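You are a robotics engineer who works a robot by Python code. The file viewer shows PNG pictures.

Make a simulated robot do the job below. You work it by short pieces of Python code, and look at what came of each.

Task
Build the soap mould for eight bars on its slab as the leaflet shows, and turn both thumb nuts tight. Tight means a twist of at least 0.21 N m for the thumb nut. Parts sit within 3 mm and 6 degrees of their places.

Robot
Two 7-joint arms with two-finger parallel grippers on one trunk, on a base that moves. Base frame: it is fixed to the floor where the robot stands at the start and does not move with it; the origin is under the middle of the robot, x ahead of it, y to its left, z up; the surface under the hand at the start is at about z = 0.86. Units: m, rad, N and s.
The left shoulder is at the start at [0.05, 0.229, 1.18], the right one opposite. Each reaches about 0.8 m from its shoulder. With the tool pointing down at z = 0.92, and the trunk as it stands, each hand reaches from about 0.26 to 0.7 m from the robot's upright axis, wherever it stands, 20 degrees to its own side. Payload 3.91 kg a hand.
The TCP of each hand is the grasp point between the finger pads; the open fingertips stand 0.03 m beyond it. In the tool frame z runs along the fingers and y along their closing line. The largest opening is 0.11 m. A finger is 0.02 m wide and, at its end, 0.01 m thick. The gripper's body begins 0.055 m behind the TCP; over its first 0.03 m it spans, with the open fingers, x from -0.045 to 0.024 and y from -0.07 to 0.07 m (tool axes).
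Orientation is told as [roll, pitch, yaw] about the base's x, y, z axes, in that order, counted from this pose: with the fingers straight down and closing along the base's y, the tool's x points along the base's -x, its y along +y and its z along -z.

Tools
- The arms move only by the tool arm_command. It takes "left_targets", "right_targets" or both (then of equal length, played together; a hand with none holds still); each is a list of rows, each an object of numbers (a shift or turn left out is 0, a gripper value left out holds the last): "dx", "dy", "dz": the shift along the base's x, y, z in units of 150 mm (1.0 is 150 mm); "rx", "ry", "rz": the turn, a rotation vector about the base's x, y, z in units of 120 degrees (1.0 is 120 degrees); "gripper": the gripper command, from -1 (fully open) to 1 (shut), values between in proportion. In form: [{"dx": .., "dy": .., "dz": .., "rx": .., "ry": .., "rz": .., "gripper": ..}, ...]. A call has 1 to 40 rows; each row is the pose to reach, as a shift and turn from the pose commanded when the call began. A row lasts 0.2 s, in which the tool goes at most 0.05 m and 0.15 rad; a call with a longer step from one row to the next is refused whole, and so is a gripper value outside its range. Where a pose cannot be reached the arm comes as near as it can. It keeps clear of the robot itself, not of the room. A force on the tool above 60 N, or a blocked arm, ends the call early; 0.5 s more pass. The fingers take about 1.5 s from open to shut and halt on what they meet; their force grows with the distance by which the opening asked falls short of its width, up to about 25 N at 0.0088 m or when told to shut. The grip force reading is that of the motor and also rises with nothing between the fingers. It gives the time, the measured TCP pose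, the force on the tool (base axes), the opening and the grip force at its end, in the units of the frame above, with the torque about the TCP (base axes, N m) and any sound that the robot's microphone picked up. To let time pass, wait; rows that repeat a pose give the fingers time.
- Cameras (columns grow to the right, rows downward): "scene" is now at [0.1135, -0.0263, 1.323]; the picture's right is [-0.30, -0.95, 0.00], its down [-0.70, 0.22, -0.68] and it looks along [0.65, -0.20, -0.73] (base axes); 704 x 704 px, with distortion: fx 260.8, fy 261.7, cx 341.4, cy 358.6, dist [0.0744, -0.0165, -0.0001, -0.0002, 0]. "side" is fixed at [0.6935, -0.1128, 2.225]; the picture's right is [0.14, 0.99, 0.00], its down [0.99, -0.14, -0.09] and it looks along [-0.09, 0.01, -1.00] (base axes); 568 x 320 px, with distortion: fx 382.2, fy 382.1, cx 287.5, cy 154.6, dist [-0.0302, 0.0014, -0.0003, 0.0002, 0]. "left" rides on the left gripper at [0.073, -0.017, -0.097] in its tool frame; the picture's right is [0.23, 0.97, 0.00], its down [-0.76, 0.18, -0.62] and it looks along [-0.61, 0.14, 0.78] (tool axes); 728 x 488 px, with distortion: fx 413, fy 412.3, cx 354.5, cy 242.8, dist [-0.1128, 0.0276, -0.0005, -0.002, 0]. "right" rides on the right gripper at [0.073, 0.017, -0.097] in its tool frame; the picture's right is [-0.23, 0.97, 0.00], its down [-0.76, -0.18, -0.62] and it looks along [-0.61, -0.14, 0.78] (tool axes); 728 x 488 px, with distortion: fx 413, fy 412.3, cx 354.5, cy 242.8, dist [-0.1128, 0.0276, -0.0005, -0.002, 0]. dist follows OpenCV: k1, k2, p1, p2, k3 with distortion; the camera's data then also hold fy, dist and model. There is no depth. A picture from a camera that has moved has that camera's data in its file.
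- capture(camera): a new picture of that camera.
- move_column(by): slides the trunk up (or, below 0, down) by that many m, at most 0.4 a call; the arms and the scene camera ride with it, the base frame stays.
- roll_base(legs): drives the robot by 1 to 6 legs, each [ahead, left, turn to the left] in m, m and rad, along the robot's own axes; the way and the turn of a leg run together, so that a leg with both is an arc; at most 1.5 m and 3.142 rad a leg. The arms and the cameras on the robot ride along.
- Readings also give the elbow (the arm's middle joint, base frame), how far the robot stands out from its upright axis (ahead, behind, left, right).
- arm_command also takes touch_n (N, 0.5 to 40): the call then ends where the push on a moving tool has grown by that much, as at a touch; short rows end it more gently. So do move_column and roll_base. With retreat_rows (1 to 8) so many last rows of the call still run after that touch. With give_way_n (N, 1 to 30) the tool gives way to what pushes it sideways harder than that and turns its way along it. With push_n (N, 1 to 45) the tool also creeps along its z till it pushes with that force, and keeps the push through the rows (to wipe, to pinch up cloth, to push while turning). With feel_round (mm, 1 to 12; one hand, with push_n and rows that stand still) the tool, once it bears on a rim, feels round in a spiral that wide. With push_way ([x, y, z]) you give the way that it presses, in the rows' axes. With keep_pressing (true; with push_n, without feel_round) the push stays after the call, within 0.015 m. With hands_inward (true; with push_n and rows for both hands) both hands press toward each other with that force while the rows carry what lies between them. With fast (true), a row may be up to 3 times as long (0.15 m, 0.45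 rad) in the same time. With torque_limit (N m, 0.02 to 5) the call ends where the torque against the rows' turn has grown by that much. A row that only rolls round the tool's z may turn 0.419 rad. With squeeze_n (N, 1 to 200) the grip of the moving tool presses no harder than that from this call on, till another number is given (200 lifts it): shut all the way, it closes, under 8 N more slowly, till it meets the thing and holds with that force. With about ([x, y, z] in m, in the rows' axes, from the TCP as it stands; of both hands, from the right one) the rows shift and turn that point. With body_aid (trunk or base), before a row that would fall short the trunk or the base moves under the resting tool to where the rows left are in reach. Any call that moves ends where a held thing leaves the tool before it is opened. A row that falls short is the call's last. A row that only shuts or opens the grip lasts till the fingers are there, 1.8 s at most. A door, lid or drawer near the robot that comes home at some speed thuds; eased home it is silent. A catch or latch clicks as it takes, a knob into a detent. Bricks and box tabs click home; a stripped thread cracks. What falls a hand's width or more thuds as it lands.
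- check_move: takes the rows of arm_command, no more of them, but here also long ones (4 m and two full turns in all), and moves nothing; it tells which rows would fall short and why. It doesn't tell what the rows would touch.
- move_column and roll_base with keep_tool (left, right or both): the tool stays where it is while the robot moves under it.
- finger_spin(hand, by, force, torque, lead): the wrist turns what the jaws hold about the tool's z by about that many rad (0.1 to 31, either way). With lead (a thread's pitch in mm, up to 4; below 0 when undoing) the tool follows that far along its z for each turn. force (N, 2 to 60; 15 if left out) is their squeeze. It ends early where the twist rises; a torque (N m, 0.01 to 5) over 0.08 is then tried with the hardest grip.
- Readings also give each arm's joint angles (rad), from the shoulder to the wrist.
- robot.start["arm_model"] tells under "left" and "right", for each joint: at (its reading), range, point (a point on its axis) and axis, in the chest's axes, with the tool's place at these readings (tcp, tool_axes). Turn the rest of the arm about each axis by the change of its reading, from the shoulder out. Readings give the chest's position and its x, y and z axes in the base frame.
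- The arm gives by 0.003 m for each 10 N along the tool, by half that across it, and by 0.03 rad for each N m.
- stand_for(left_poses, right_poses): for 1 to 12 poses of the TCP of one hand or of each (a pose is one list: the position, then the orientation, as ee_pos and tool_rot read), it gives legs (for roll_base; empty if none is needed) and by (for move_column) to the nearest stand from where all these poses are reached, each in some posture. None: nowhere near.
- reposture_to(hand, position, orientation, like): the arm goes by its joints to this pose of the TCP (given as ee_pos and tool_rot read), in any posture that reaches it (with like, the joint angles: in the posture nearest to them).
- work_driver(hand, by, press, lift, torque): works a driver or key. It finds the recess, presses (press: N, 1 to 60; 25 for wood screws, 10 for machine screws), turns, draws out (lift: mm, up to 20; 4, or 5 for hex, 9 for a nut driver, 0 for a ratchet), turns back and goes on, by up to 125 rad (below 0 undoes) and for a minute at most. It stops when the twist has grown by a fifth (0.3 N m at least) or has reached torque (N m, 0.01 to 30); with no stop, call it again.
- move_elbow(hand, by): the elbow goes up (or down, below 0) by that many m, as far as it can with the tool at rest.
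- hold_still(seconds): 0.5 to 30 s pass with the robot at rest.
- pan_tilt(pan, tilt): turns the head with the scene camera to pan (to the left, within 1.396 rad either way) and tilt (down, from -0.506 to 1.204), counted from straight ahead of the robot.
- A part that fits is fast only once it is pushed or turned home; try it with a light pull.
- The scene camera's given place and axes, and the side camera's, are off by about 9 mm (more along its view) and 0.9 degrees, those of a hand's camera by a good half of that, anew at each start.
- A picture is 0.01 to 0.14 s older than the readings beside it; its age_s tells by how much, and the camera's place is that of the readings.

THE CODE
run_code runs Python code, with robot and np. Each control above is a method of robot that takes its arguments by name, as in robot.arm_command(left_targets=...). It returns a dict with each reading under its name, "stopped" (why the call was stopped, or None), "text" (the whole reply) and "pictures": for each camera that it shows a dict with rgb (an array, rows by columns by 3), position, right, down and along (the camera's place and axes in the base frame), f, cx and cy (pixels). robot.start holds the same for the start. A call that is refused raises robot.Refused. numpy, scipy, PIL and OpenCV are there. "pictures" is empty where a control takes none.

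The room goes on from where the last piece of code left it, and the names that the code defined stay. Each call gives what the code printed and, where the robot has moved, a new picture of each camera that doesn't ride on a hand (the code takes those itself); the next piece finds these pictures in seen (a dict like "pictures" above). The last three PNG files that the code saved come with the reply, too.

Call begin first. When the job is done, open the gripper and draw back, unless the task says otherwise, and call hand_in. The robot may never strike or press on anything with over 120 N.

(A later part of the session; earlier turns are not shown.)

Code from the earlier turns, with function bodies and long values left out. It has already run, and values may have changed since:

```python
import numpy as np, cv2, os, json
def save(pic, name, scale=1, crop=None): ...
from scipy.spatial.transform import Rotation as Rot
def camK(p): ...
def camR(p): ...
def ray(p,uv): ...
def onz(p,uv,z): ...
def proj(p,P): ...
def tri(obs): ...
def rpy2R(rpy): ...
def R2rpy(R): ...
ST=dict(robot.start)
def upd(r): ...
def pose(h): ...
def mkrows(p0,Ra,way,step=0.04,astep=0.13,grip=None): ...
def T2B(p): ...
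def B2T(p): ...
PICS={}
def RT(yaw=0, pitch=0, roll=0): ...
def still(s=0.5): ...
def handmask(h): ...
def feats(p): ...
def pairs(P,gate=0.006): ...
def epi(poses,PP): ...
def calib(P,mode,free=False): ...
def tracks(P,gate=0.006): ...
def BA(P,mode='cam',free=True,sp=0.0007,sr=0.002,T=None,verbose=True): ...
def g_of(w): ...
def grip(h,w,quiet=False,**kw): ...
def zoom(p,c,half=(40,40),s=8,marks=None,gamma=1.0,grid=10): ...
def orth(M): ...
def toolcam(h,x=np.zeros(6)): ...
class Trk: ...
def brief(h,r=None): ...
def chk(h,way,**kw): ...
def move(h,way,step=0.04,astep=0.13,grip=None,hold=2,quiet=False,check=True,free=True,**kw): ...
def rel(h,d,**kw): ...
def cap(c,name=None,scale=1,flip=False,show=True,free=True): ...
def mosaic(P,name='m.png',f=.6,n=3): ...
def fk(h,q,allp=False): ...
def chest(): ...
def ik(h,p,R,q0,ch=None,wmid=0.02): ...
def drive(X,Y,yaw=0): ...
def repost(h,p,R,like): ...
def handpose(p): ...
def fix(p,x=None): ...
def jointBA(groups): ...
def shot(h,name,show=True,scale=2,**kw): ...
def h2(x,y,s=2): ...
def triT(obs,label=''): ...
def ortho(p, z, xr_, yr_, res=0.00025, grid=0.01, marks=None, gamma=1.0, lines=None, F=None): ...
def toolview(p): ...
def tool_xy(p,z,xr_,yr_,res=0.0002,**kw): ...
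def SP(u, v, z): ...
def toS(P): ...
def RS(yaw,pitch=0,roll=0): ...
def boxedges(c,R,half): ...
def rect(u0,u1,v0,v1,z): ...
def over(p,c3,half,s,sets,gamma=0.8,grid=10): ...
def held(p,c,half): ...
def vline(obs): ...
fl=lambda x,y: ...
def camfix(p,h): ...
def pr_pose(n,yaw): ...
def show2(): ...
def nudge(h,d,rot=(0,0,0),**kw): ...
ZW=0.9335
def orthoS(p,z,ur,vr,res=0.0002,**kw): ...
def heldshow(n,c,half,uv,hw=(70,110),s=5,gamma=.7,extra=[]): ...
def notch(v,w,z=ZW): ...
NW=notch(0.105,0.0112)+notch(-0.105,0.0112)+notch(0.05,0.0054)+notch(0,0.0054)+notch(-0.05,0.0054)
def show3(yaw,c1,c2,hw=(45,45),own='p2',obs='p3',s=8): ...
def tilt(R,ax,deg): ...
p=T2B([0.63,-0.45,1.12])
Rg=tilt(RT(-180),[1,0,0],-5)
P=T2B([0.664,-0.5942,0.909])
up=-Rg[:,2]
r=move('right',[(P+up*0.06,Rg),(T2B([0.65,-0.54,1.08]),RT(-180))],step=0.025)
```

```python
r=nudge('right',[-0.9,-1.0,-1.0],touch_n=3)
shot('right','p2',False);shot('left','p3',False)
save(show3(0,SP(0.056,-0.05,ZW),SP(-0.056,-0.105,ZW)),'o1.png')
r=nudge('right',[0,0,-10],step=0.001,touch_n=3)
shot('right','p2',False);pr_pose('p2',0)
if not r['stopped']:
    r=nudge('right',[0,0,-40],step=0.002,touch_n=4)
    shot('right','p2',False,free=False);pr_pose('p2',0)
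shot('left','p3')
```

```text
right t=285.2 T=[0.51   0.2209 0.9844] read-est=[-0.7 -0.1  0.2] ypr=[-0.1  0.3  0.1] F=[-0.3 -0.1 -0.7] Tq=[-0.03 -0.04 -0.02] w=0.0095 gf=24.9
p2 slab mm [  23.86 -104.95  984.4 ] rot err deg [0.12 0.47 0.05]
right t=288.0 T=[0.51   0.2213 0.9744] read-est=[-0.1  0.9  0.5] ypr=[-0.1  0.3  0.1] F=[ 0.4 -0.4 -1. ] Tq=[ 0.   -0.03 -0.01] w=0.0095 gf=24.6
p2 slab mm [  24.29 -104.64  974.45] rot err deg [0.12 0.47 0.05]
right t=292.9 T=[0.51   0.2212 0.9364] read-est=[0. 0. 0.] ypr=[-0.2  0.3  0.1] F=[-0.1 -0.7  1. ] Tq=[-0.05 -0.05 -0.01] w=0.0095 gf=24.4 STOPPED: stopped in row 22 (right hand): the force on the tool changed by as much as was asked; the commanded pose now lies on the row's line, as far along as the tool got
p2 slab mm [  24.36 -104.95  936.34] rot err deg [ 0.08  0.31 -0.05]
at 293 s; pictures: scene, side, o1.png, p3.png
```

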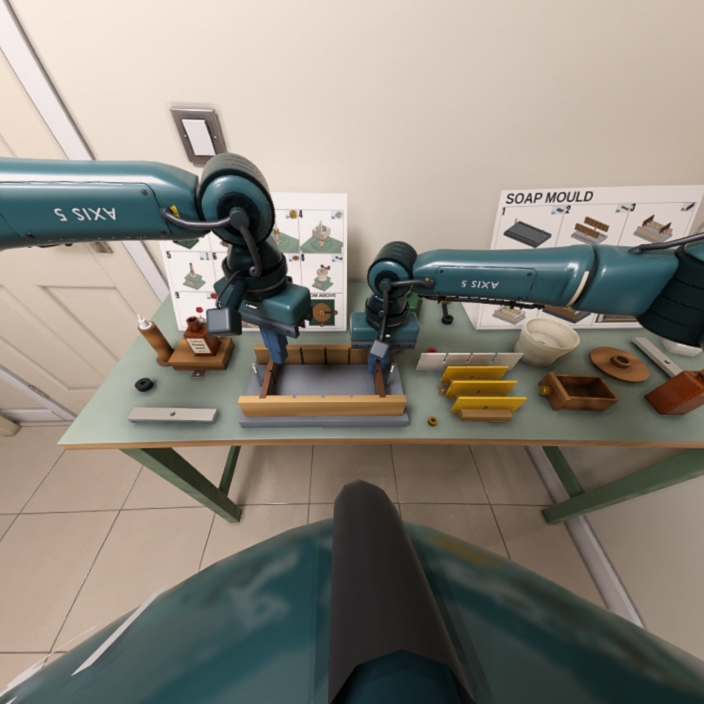

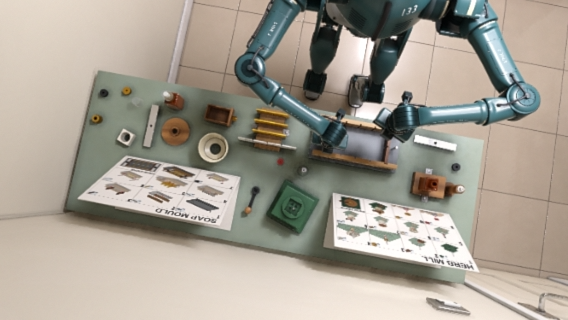

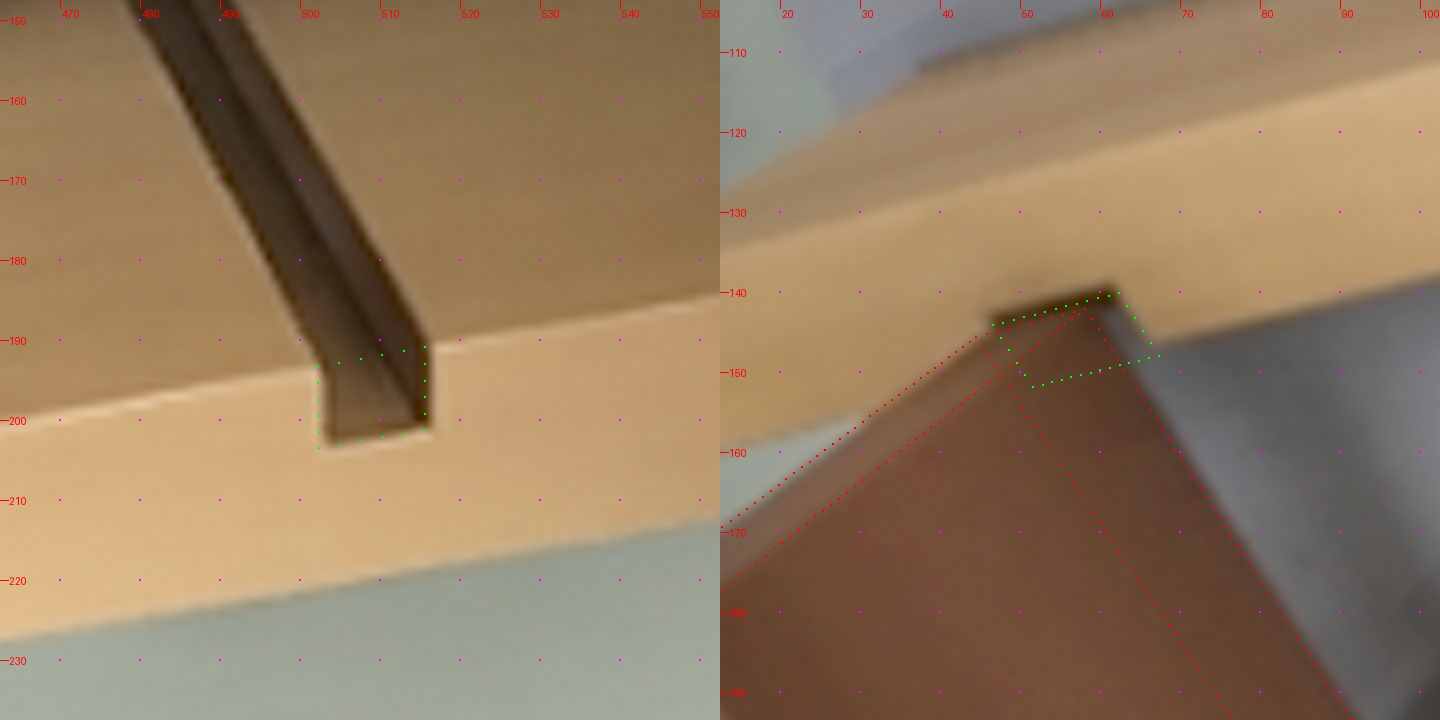

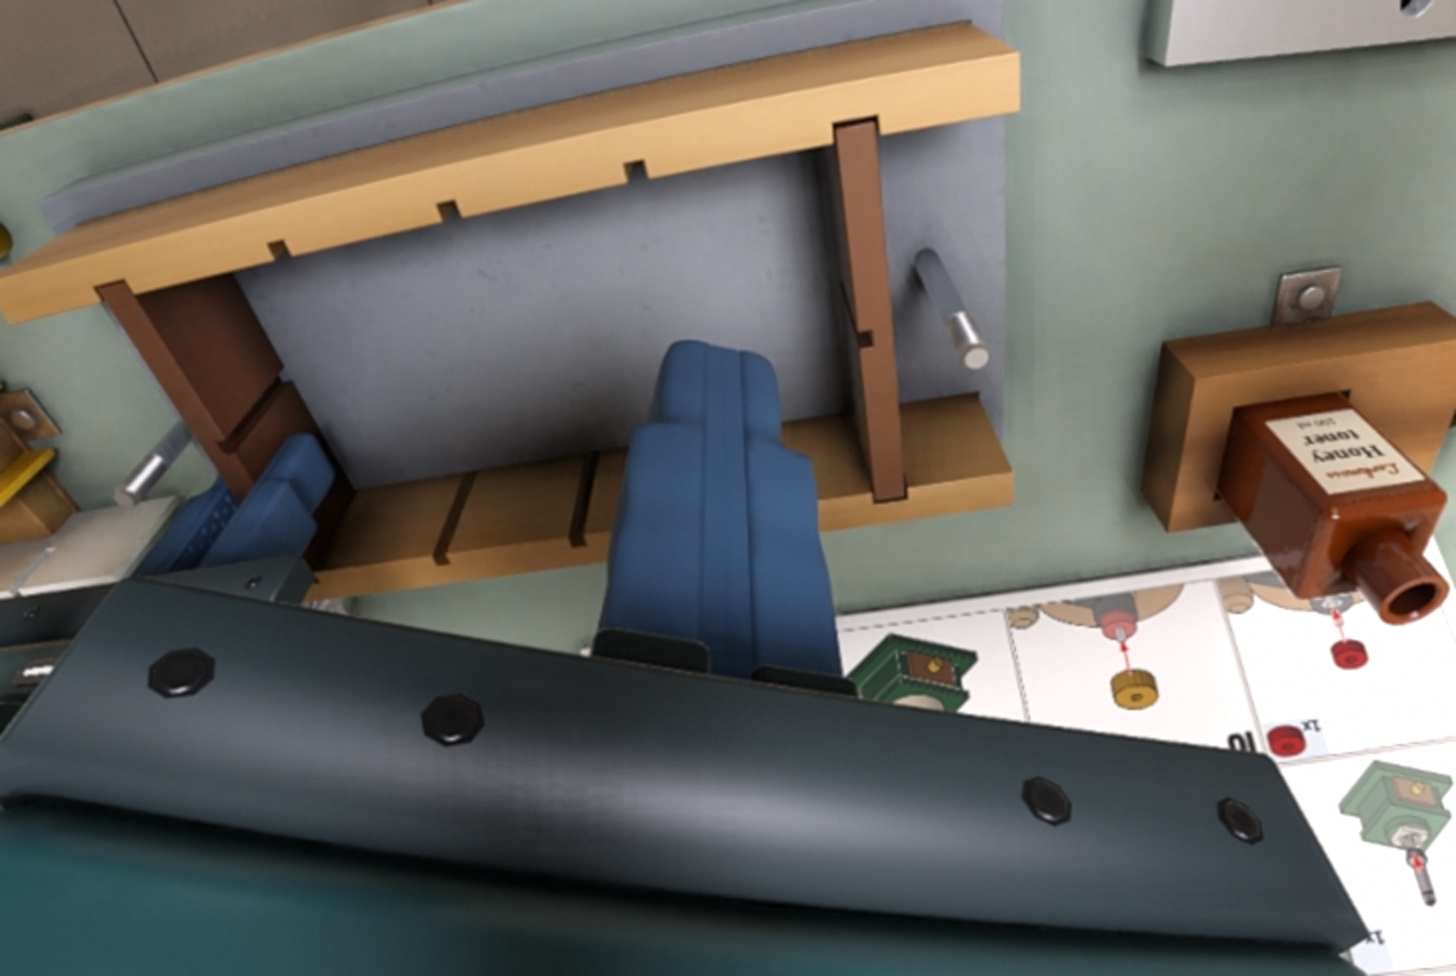

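```python
grip('right',0.02);still(0.5)
r=rel('right',[0,0,0.06],step=0.015,touch_n=4)
move('left',[(T2B([0.45,0.42,1.09]),RT(-10)),(T2B([0.44,0.62,1.12]),RT(0))])
move('right',(SP(0.0,-0.10,1.02),RS(-90)),astep=0.14,grip=-1);shot('right','m1',False)
move('right',(SP(0.0,0.08,1.02),RS(-90)));shot('right','m2',False)
move('right',(T2B([0.49,0.03,1.04]),RT(-90)));shot('right','k1',False)
move('right',(T2B([0.48,0.02,1.02]),RT(5)),astep=0.14);shot('right','k2',False)
save(np.hstack([orthoS('m2',ZW,(-0.07,0.07),(0.02,0.14),0.00017),orthoS('m1',ZW,(-0.07,0.07),(-0.14,-0.03),0.00017)]),'o1.png')
save(PICS['k1']['rgb'],'k1.png',2);save(PICS['k2']['rgb'],'k2.png',2)
```

```text
right t=293.5 T=[0.51   0.2212 0.9364] read-est=[-0.1  0.1  0. ] ypr=[-0.2  0.3  0.1] F=[-0.2  0.3 -0.1] Tq=[ 0.    0.02 -0.02] w=0.0204 gf=0.0
right t=297.0 T=[0.5106 0.2212 0.9967] read-est=[0.6 0.  0.2] ypr=[-0.2  0.3  0.1] F=[-1.4  0.3  0. ] Tq=[-0.03 -0.    0.01] w=0.0204 gf=0.0
left t=299.5 T=[0.44   0.6202 1.1197] read-est=[-0.   0.2 -0.3] ypr=[0.  0.1 0. ] F=[-0.1 -1.1  0.2] Tq=[ 0.    0.   -0.01] w=0.0 gf=19.6
right t=302.4 T=[0.4862 0.2265 1.02  ] read-est=[ 0.2  0.1 -0.1] ypr=[-90.3   0.1   0.2] F=[ 0.7 -0.1 -0.2] Tq=[ 0.02 -0.    0.01] w=0.1098 gf=0.0
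right t=304.0 T=[0.4856 0.4062 1.0201] read-est=[-1.5 -0.4  0.2] ypr=[-90.1  -0.   -0.3] F=[-0.6  0.9 -0.6] Tq=[ 0.05 -0.03  0.02] w=0.1098 gf=0.0
right t=306.5 T=[0.4905 0.0308 1.0401] read-est=[0.4 0.5 0. ] ypr=[-89.7  -0.   -0.1] F=[0.  0.  0.4] Tq=[-0.01 -0.03  0.  ] w=0.1098 gf=0.1
right t=309.4 T=[0.4802 0.0195 1.0203] read-est=[ 0.2 -0.8  0.5] ypr=[ 4.9 -0.   0.1] F=[0.1 0.  0.3] Tq=[ 0.01 -0.02  0.01] w=0.1098 gf=0.0
at 309 s; pictures: scene, side, o1.png, k1.png, k2.png
```

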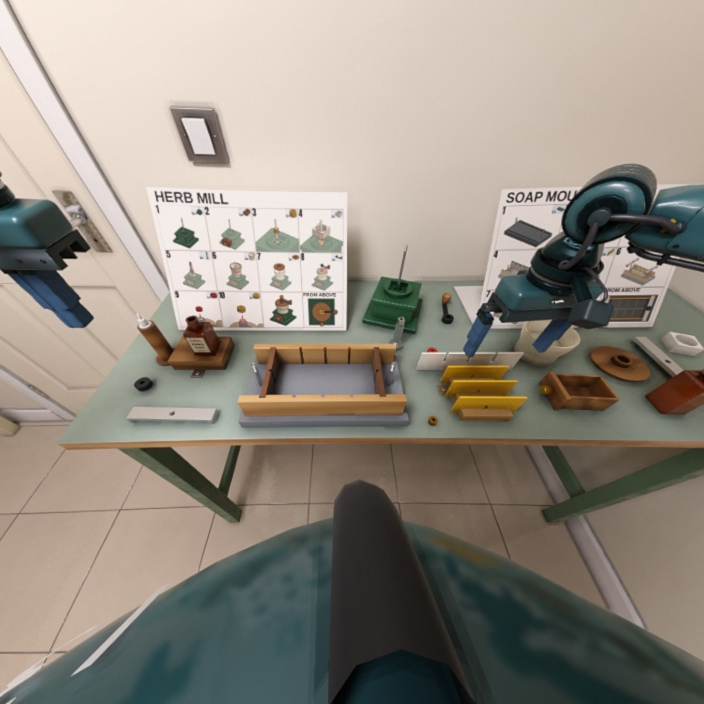

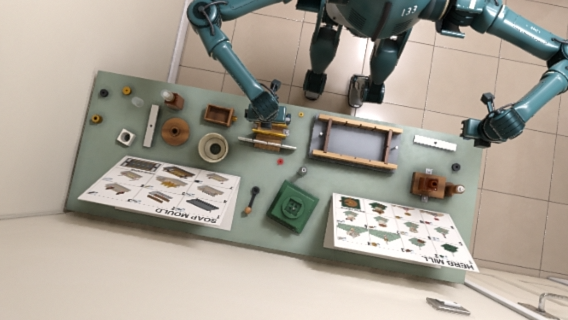

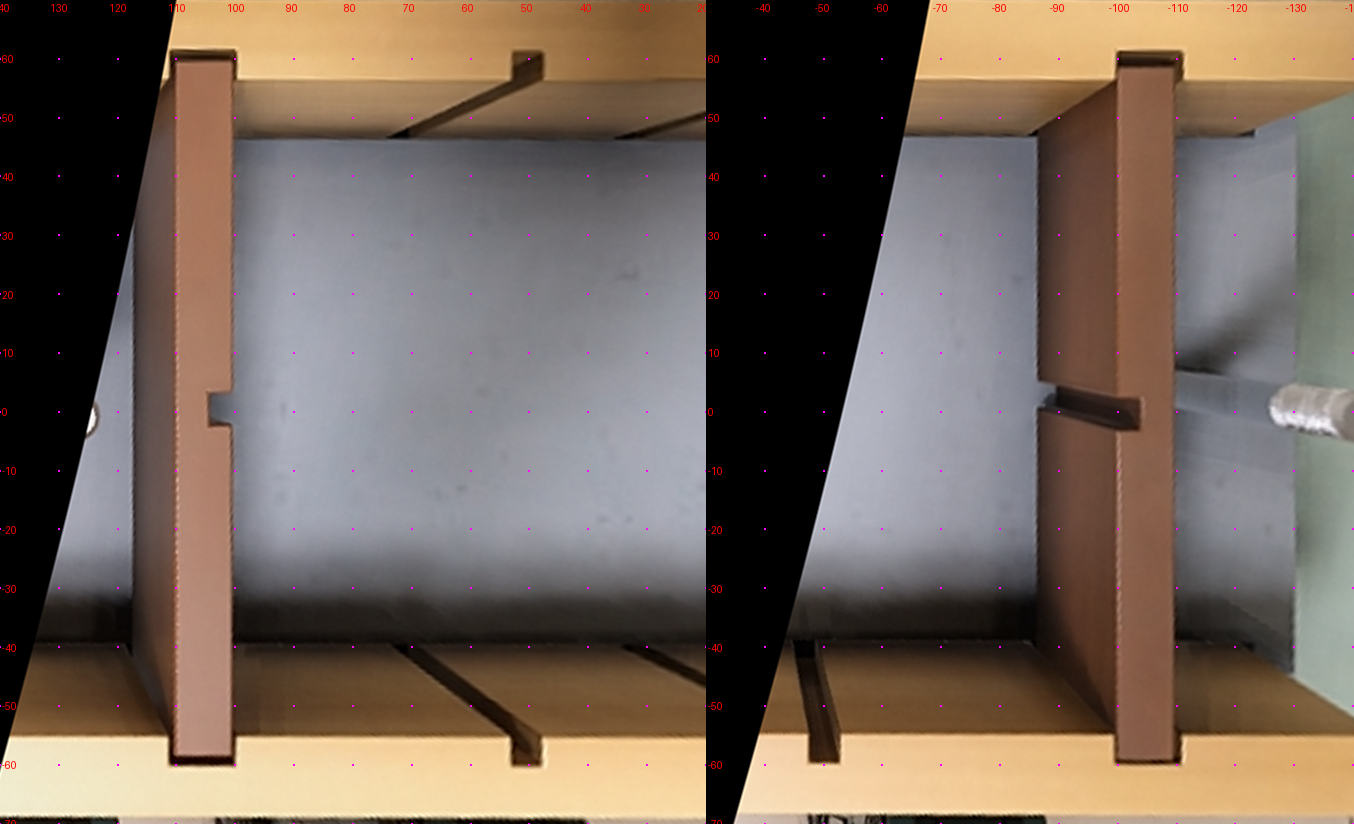

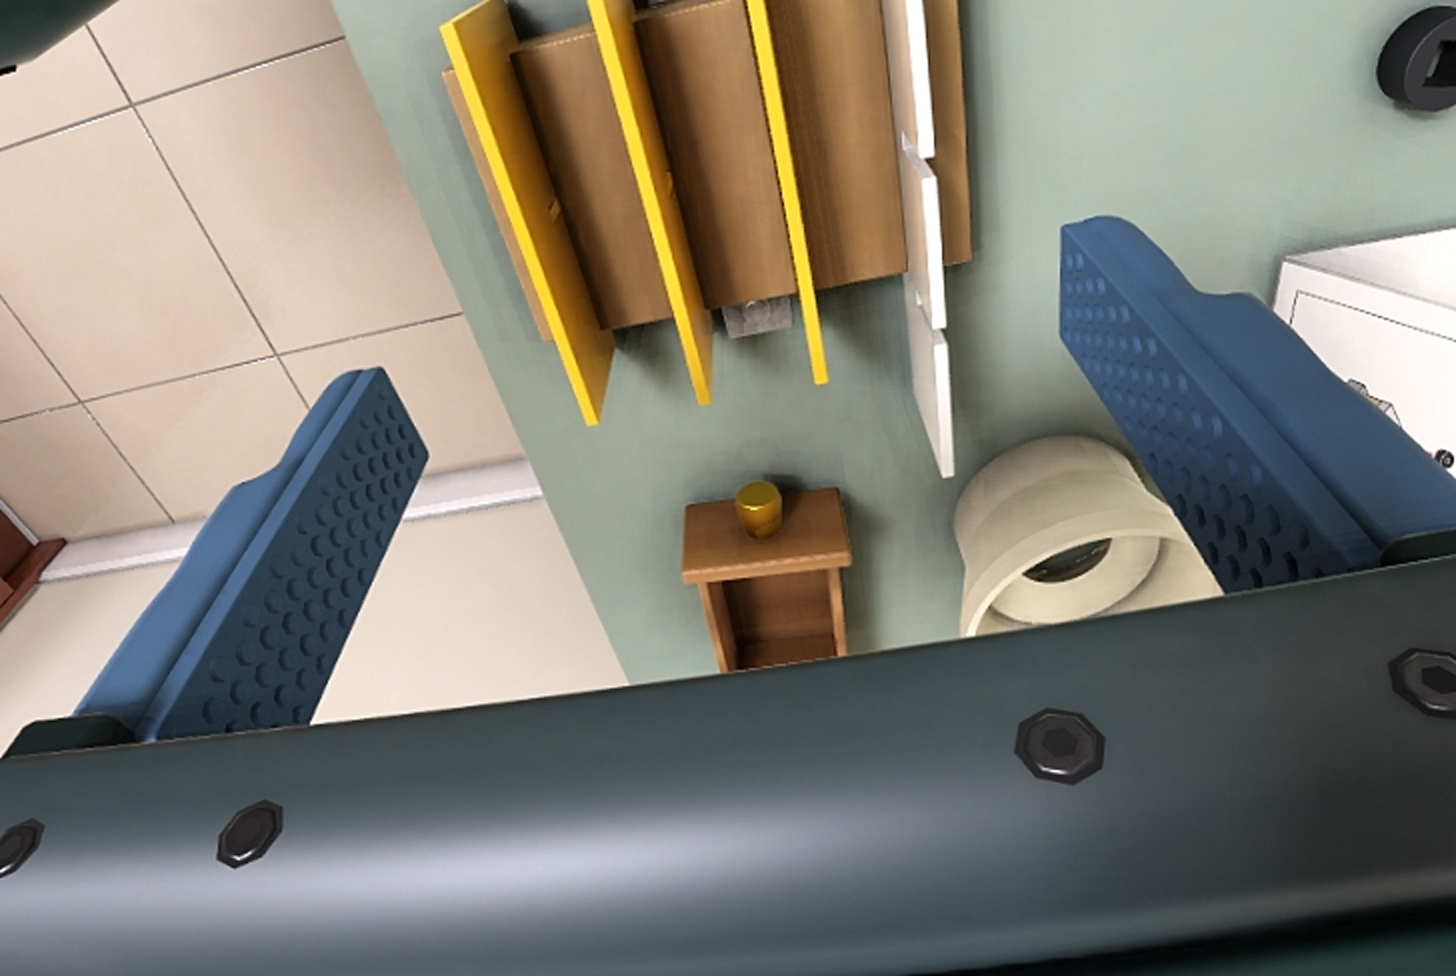

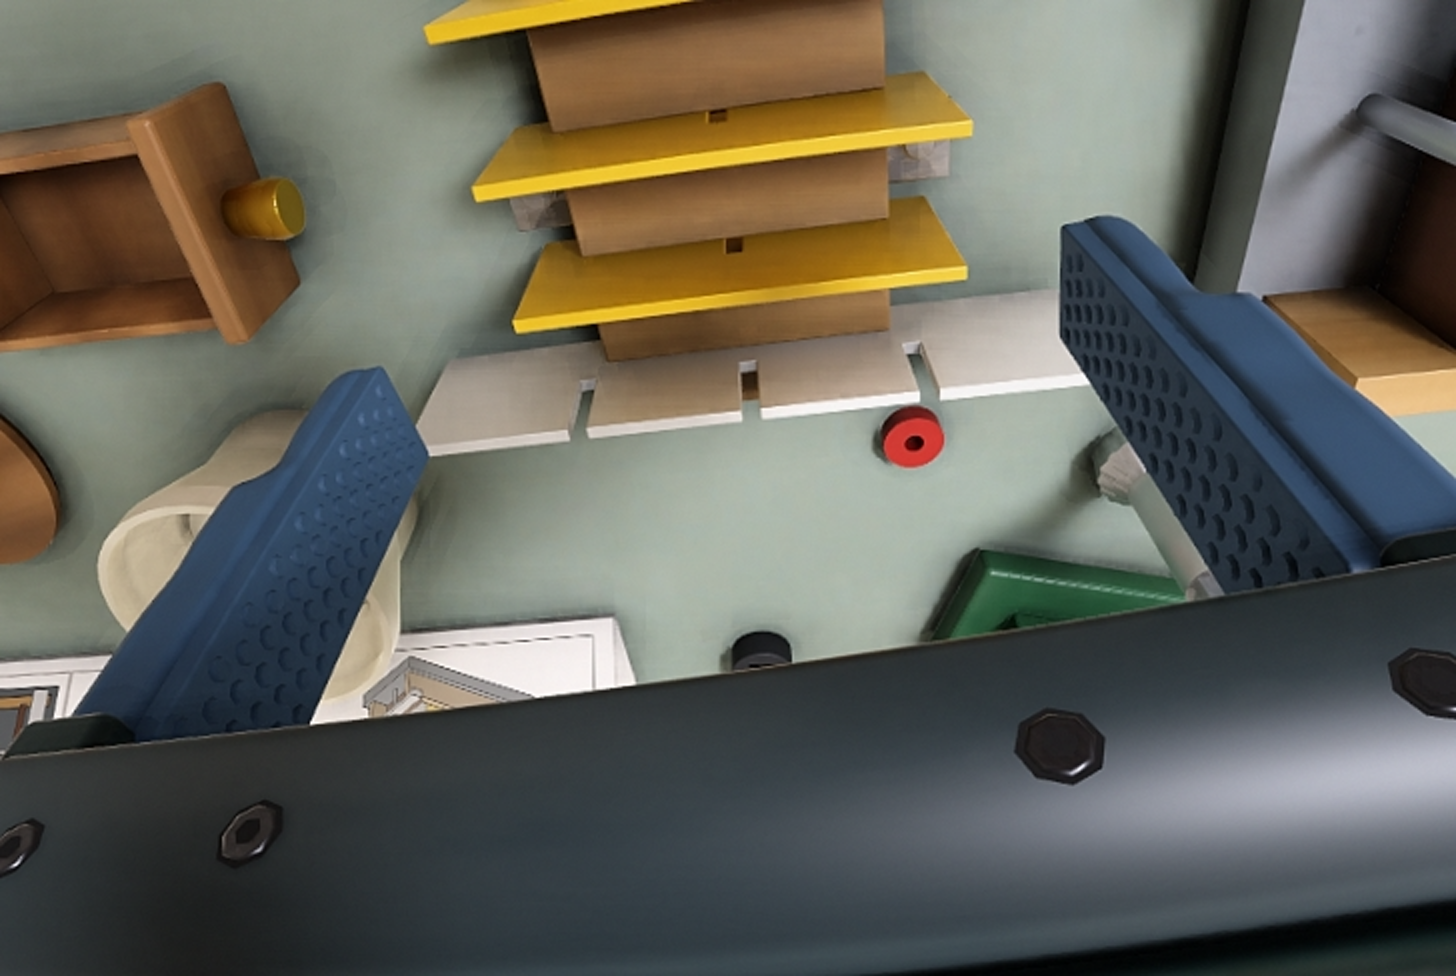

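```python
triT([('k1',h2(587,425)),('k2',h2(424,27))],'y1 right near top')
triT([('k1',h2(699,405)),('k2',h2(472,187))],'y2 right near top')
triT([('k1',h2(710,403)),('k2',h2(476,202))],'y2 right far top')
triT([('k1',h2(816,384)),('k2',h2(513,320))],'y3 right near top')
triT([('k1',h2(828,382)),('k2',h2(517,333))],'y3 right far top')
triT([('k1',h2(935,155)),('k2',h2(762,419))],'long notch mid left far')
triT([('k1',h2(946,326)),('k2',h2(588,438))],'long notch right left far')
triT([('k1',h2(906,271)),('k2',h2(608,361))],'rack top')
move('right',(T2B([0.49,0.14,1.04]),RT(-90)),astep=0.14);shot('right','k3',False)
```

```text
y1 right near top [ 0.4337 -0.0375  0.9165] [0.0004, 0.0004]
y2 right near top [ 0.4696 -0.0379  0.9164] [0.0003, 0.0003]
y2 right far top [ 0.4731 -0.0378  0.9167] [0.0004, 0.0004]
y3 right near top [ 0.5056 -0.0383  0.9158] [0.0002, 0.0002]
y3 right far top [ 0.5093 -0.0381  0.9162] [0.0003, 0.0003]
long notch mid left far [0.5458 0.0231 0.9157] [0.0004, 0.0004]
long notch right left far [ 0.5457 -0.0274  0.9151] [0.0006, 0.0006]
rack top [ 0.5403 -0.0241  0.8811] [0.0004, 0.0004]
right t=312.4 T=[0.4894 0.1397 1.0392] read-est=[-0.6 -0.3 -0.7] ypr=[-90.1  -0.2   0.1] F=[-0.1 -0.7  0.1] Tq=[-0.03 -0.01 -0.01] w=0.1098 gf=0.0
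at 312 s; pictures: scene, side
```

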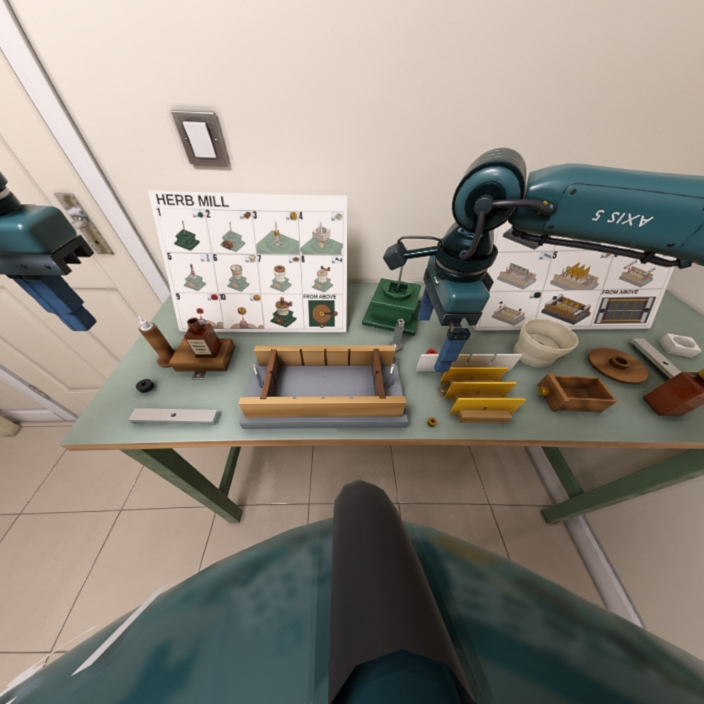

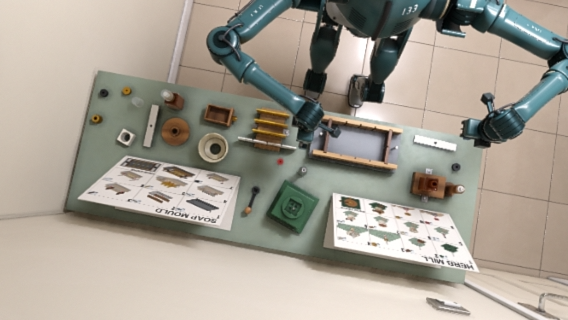

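```python
save(np.vstack([ortho(n,0.916,(0.42,0.56),(-0.095,0.135),0.0003) for n in('k2','k3')]),'o1.png')
save(np.vstack([ortho(n,0.916,(0.53,0.56),(-0.095,0.135),0.00016,gamma=1.5) for n in('k1','k2','k3')]),'o2.png')
```

```text
at 312 s; pictures: o1.png, o2.png
```

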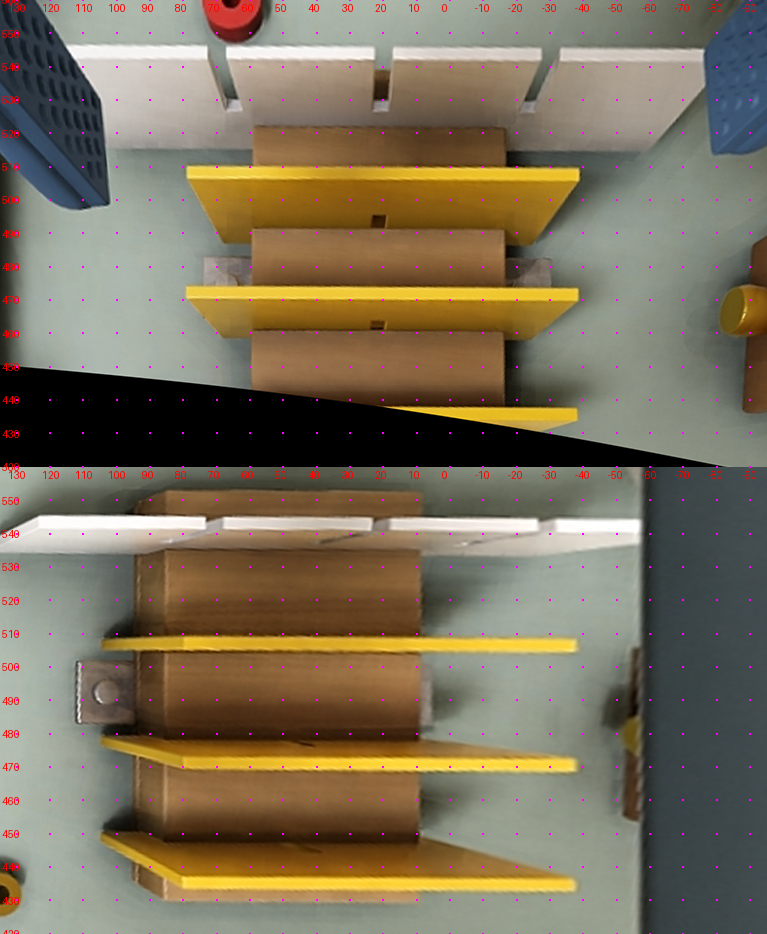

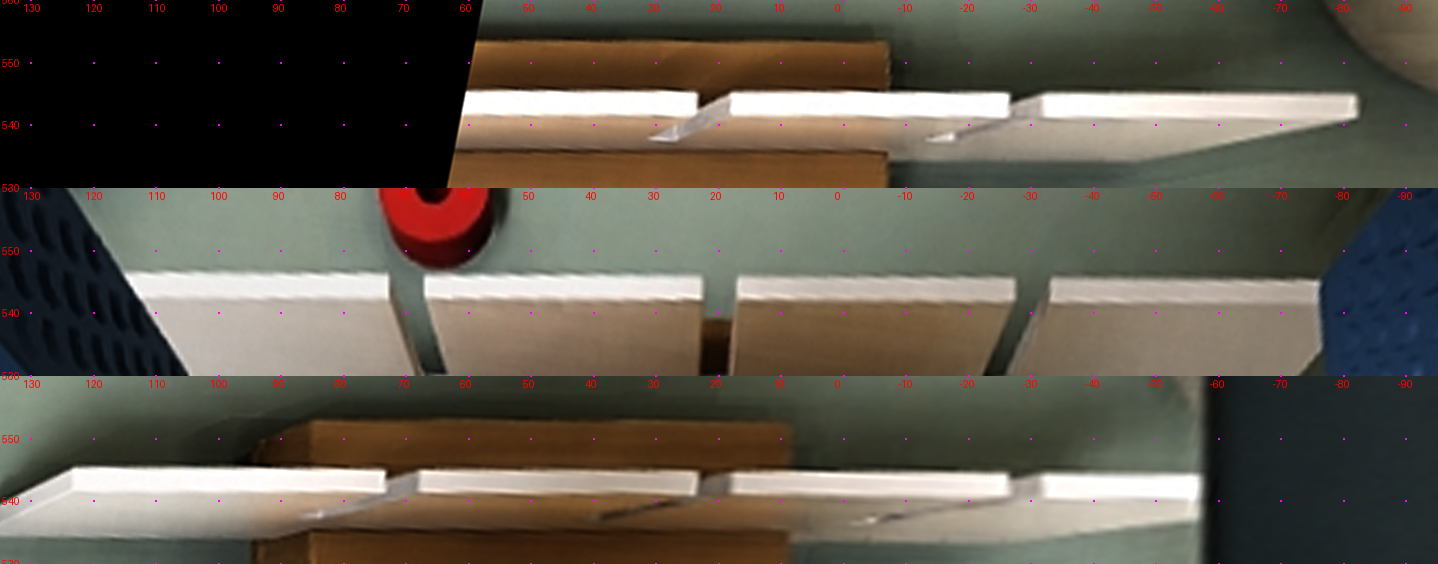

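```python
Rg=RT(-90.35);P=T2B([0.5435,0.0205,0.920])
move('right',(P+[0,0,0.08],Rg),grip=g_of(0.02),hold=5)
move('right',(P+[0,0,0.04],Rg),step=0.02);shot('right','g1',False)
r=move('right',(P,Rg),step=0.02,touch_n=3);assert not r['stopped']
shot('right','g2',False);print(B2T(PICS['g2']['P']))
save(np.hstack([tool_xy('g1',0.044,(-0.07,0.07),(-0.03,0.03),0.00015,gamma=1.2),tool_xy('g2',0.004,(-0.07,0.07),(-0.03,0.03),0.00015,gamma=1.2)]),'o.png')
```

```text
right t=314.3 T=[0.5439 0.0208 0.9999] read-est=[ 0.7  0.5 -0.2] ypr=[-90.1   0.2  -0.2] F=[0.6 0.1 0.4] Tq=[-0.03 -0.02 -0.03] w=0.02 gf=0.1
right t=315.2 T=[0.5439 0.0208 0.96  ] read-est=[ 1.   0.8 -0. ] ypr=[-90.4  -0.    0.1] F=[1.  0.1 0.5] Tq=[-0.02 -0.02 -0.01] w=0.02 gf=0.1
right t=317.4 T=[0.5433 0.0205 0.9201] read-est=[-1.   0.   0.4] ypr=[-90.4  -0.    0.1] F=[ 0.  -0.4 -0.1] Tq=[ 0.02 -0.02 -0.02] w=0.02 gf=0.0
[0.5429 0.0206 0.9206]
at 317 s; pictures: scene, side, o.png
```

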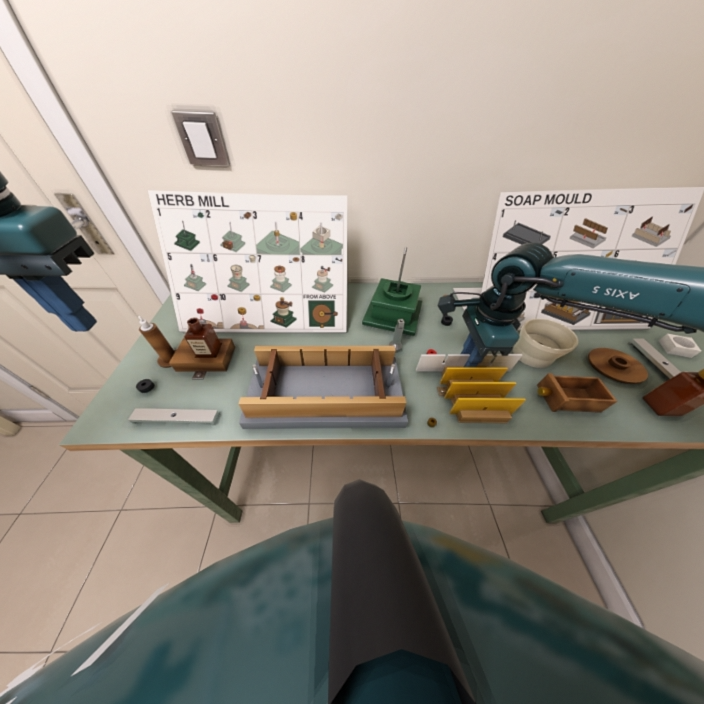

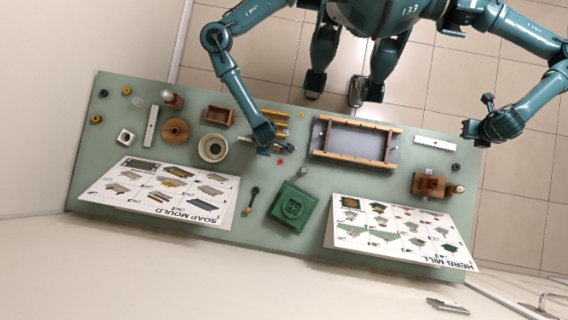

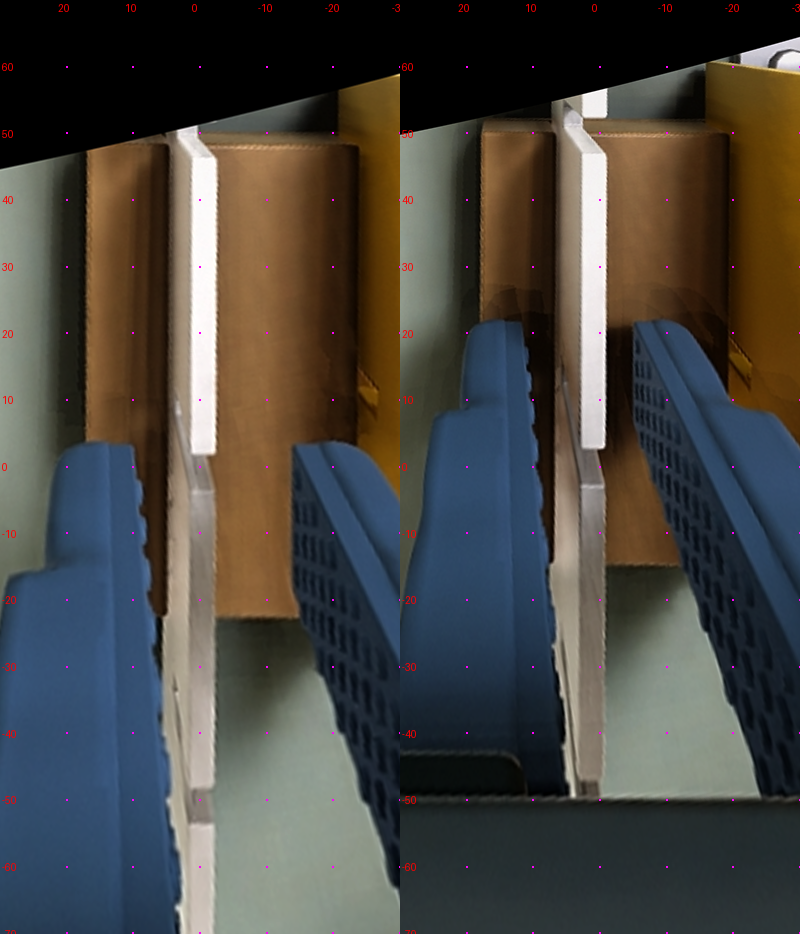

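```python
nudge('right',[0.8,0,0])
grip('right',0.0);still(0.5);brief('right');shot('right','g3',False,free=False);print(B2T(PICS['g3']['P']))
r=rel('right',[0,0,0.025],step=0.003,touch_n=6)
if not r['stopped']:
    rel('right',[0,0,0.08],step=0.03)
shot('right','g4',False)
save(np.hstack([tool_xy(n,0.0045,(-0.07,0.07),(-0.03,0.03),0.00015,gamma=1.2) for n in('g3','g4')]),'o.png')
```

```text
right t=318.1 T=[0.544  0.0206 0.9204] read-est=[-0.5  0.5  0.8] ypr=[-90.5  -0.1   0.1] F=[ 0.2 -0.7 -0.1] Tq=[ 0.01  0.03 -0.05] w=0.02 gf=0.1
right t=318.9 T=[0.544  0.0206 0.9204] read-est=[-0.2  0.5  0.7] ypr=[-90.5  -0.1   0.1] F=[0.4 0.1 0.4] Tq=[ 0.01 -0.01 -0.02] w=0.0033 gf=25.3
right t=319.4 T=[0.544  0.0206 0.9204] read-est=[-0.2  0.5  0.7] ypr=[-90.5  -0.1   0.1] F=[-0.8 -0.1 -0.3] Tq=[ 0.02 -0.03  0.01] w=0.0034 gf=24.7
[0.544  0.0211 0.9205]
right t=321.8 T=[0.544  0.0206 0.9452] read-est=[ 0.5 -0.4 -1.2] ypr=[-90.4  -0.1   0. ] F=[ 0.4 -0.9 -0.1] Tq=[ 0.04 -0.03 -0.02] w=0.0034 gf=25.0
right t=322.9 T=[0.5436 0.0205 1.0253] read-est=[-2.1 -0.6  0.5] ypr=[-90.5  -0.1  -0.1] F=[ 0.   0.2 -1. ] Tq=[-0.   -0.02  0.02] w=0.0034 gf=24.6
at 323 s; pictures: scene, side, o.png
```

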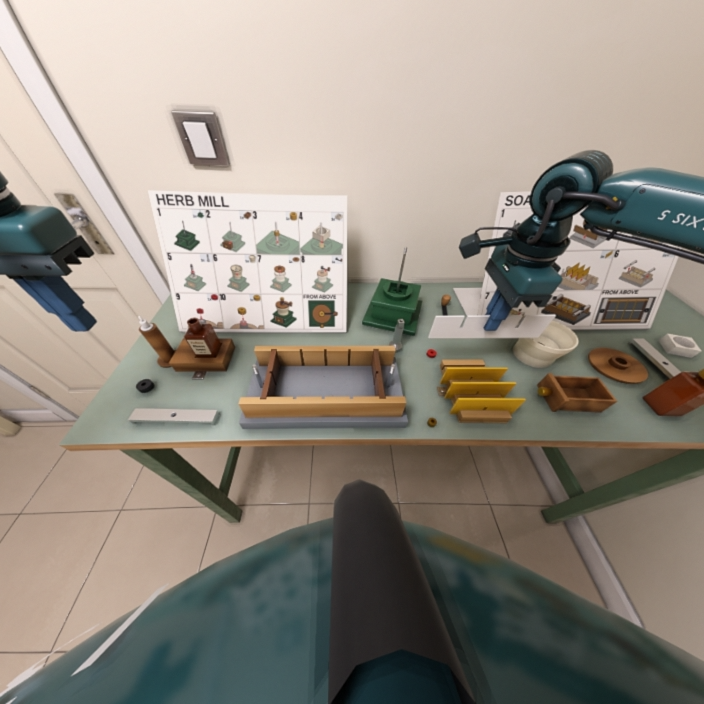

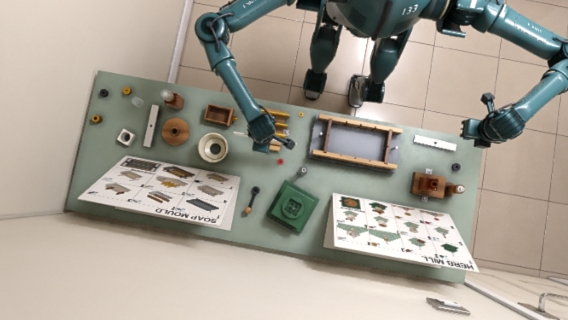

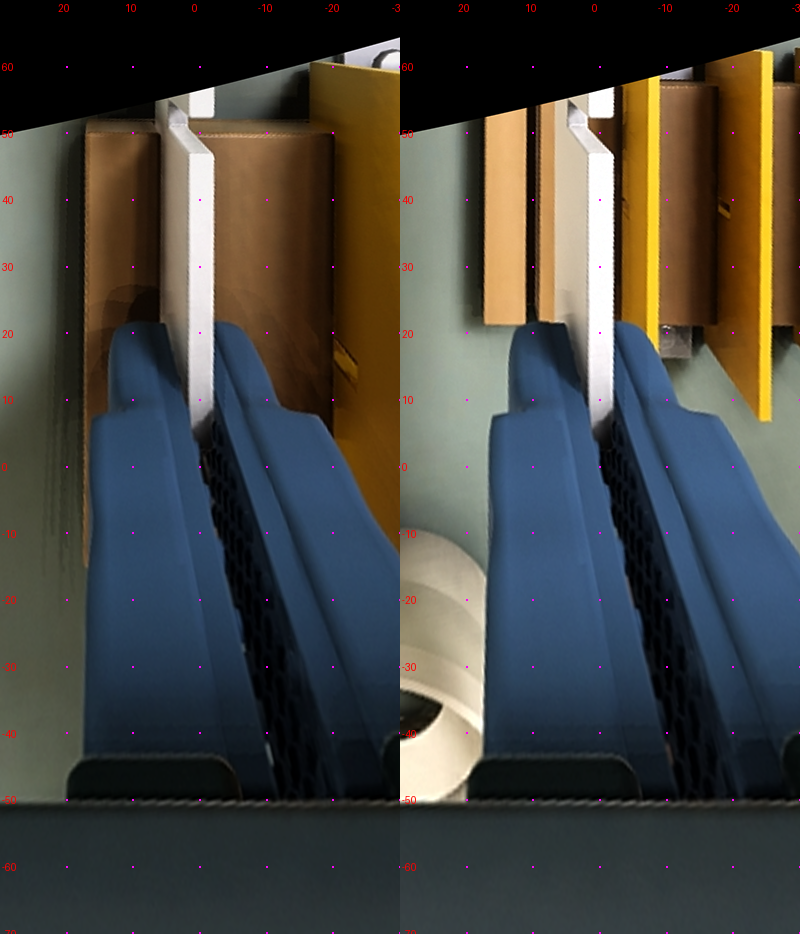

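```python
HC=np.array([-0.0004,-0.0002,0.0275]);HB=np.array([0.1028,0.0018,0.023])
BS=rect(-0.0025,0.0029,0.1005,0.1046,ZW)+rect(-0.0034,0.002,-0.1038,-0.0997,ZW)
NW=NW+BS
move('right',[(T2B([0.50,0.10,1.04]),RT(-90)),(SP(0,0.0008,1.03),RS(-90.25))],step=0.03)
move('right',(SP(0,0.0008,0.9885),RS(-90.25)),step=0.01,touch_n=3);shot('right','p2')
move('left',[(T2B([0.47,0.58,1.09]),RT(-10)),(T2B([0.49,0.545,1.02]),RT(-15))],step=0.03);shot('left','p3')
save(show3(-90,SP(0.056,0.0,ZW),SP(0,0.102,ZW)),'o.png')
```

```text
right t=325.9 T=[0.4859 0.3267 1.0311] read-est=[-0.4 -0.5  1. ] ypr=[-90.1   0.2  -0. ] F=[ 1.   0.  -0.4] Tq=[ 0.02  0.02 -0.02] w=0.0034 gf=25.5
right t=328.1 T=[0.4865 0.3277 0.9886] read-est=[0.3 1.  0.3] ypr=[-90.5   0.2  -0.1] F=[-0.1  0.4 -0.7] Tq=[ 0.    0.02 -0.02] w=0.0034 gf=25.7
left t=329.8 T=[0.4895 0.5445 1.0204] read-est=[-0.6 -0.7  0.5] ypr=[-15.1  -0.2  -0. ] F=[-0.5 -0.6  0.4] Tq=[0.03 0.01 0.03] w=0.0 gf=19.9
p2 slab mm [  0.29   1.83 988.72] rot err deg [ 0.29  0.13 -0.48]
at 330 s; pictures: scene, side, p2.png, p3.png, o.png
```

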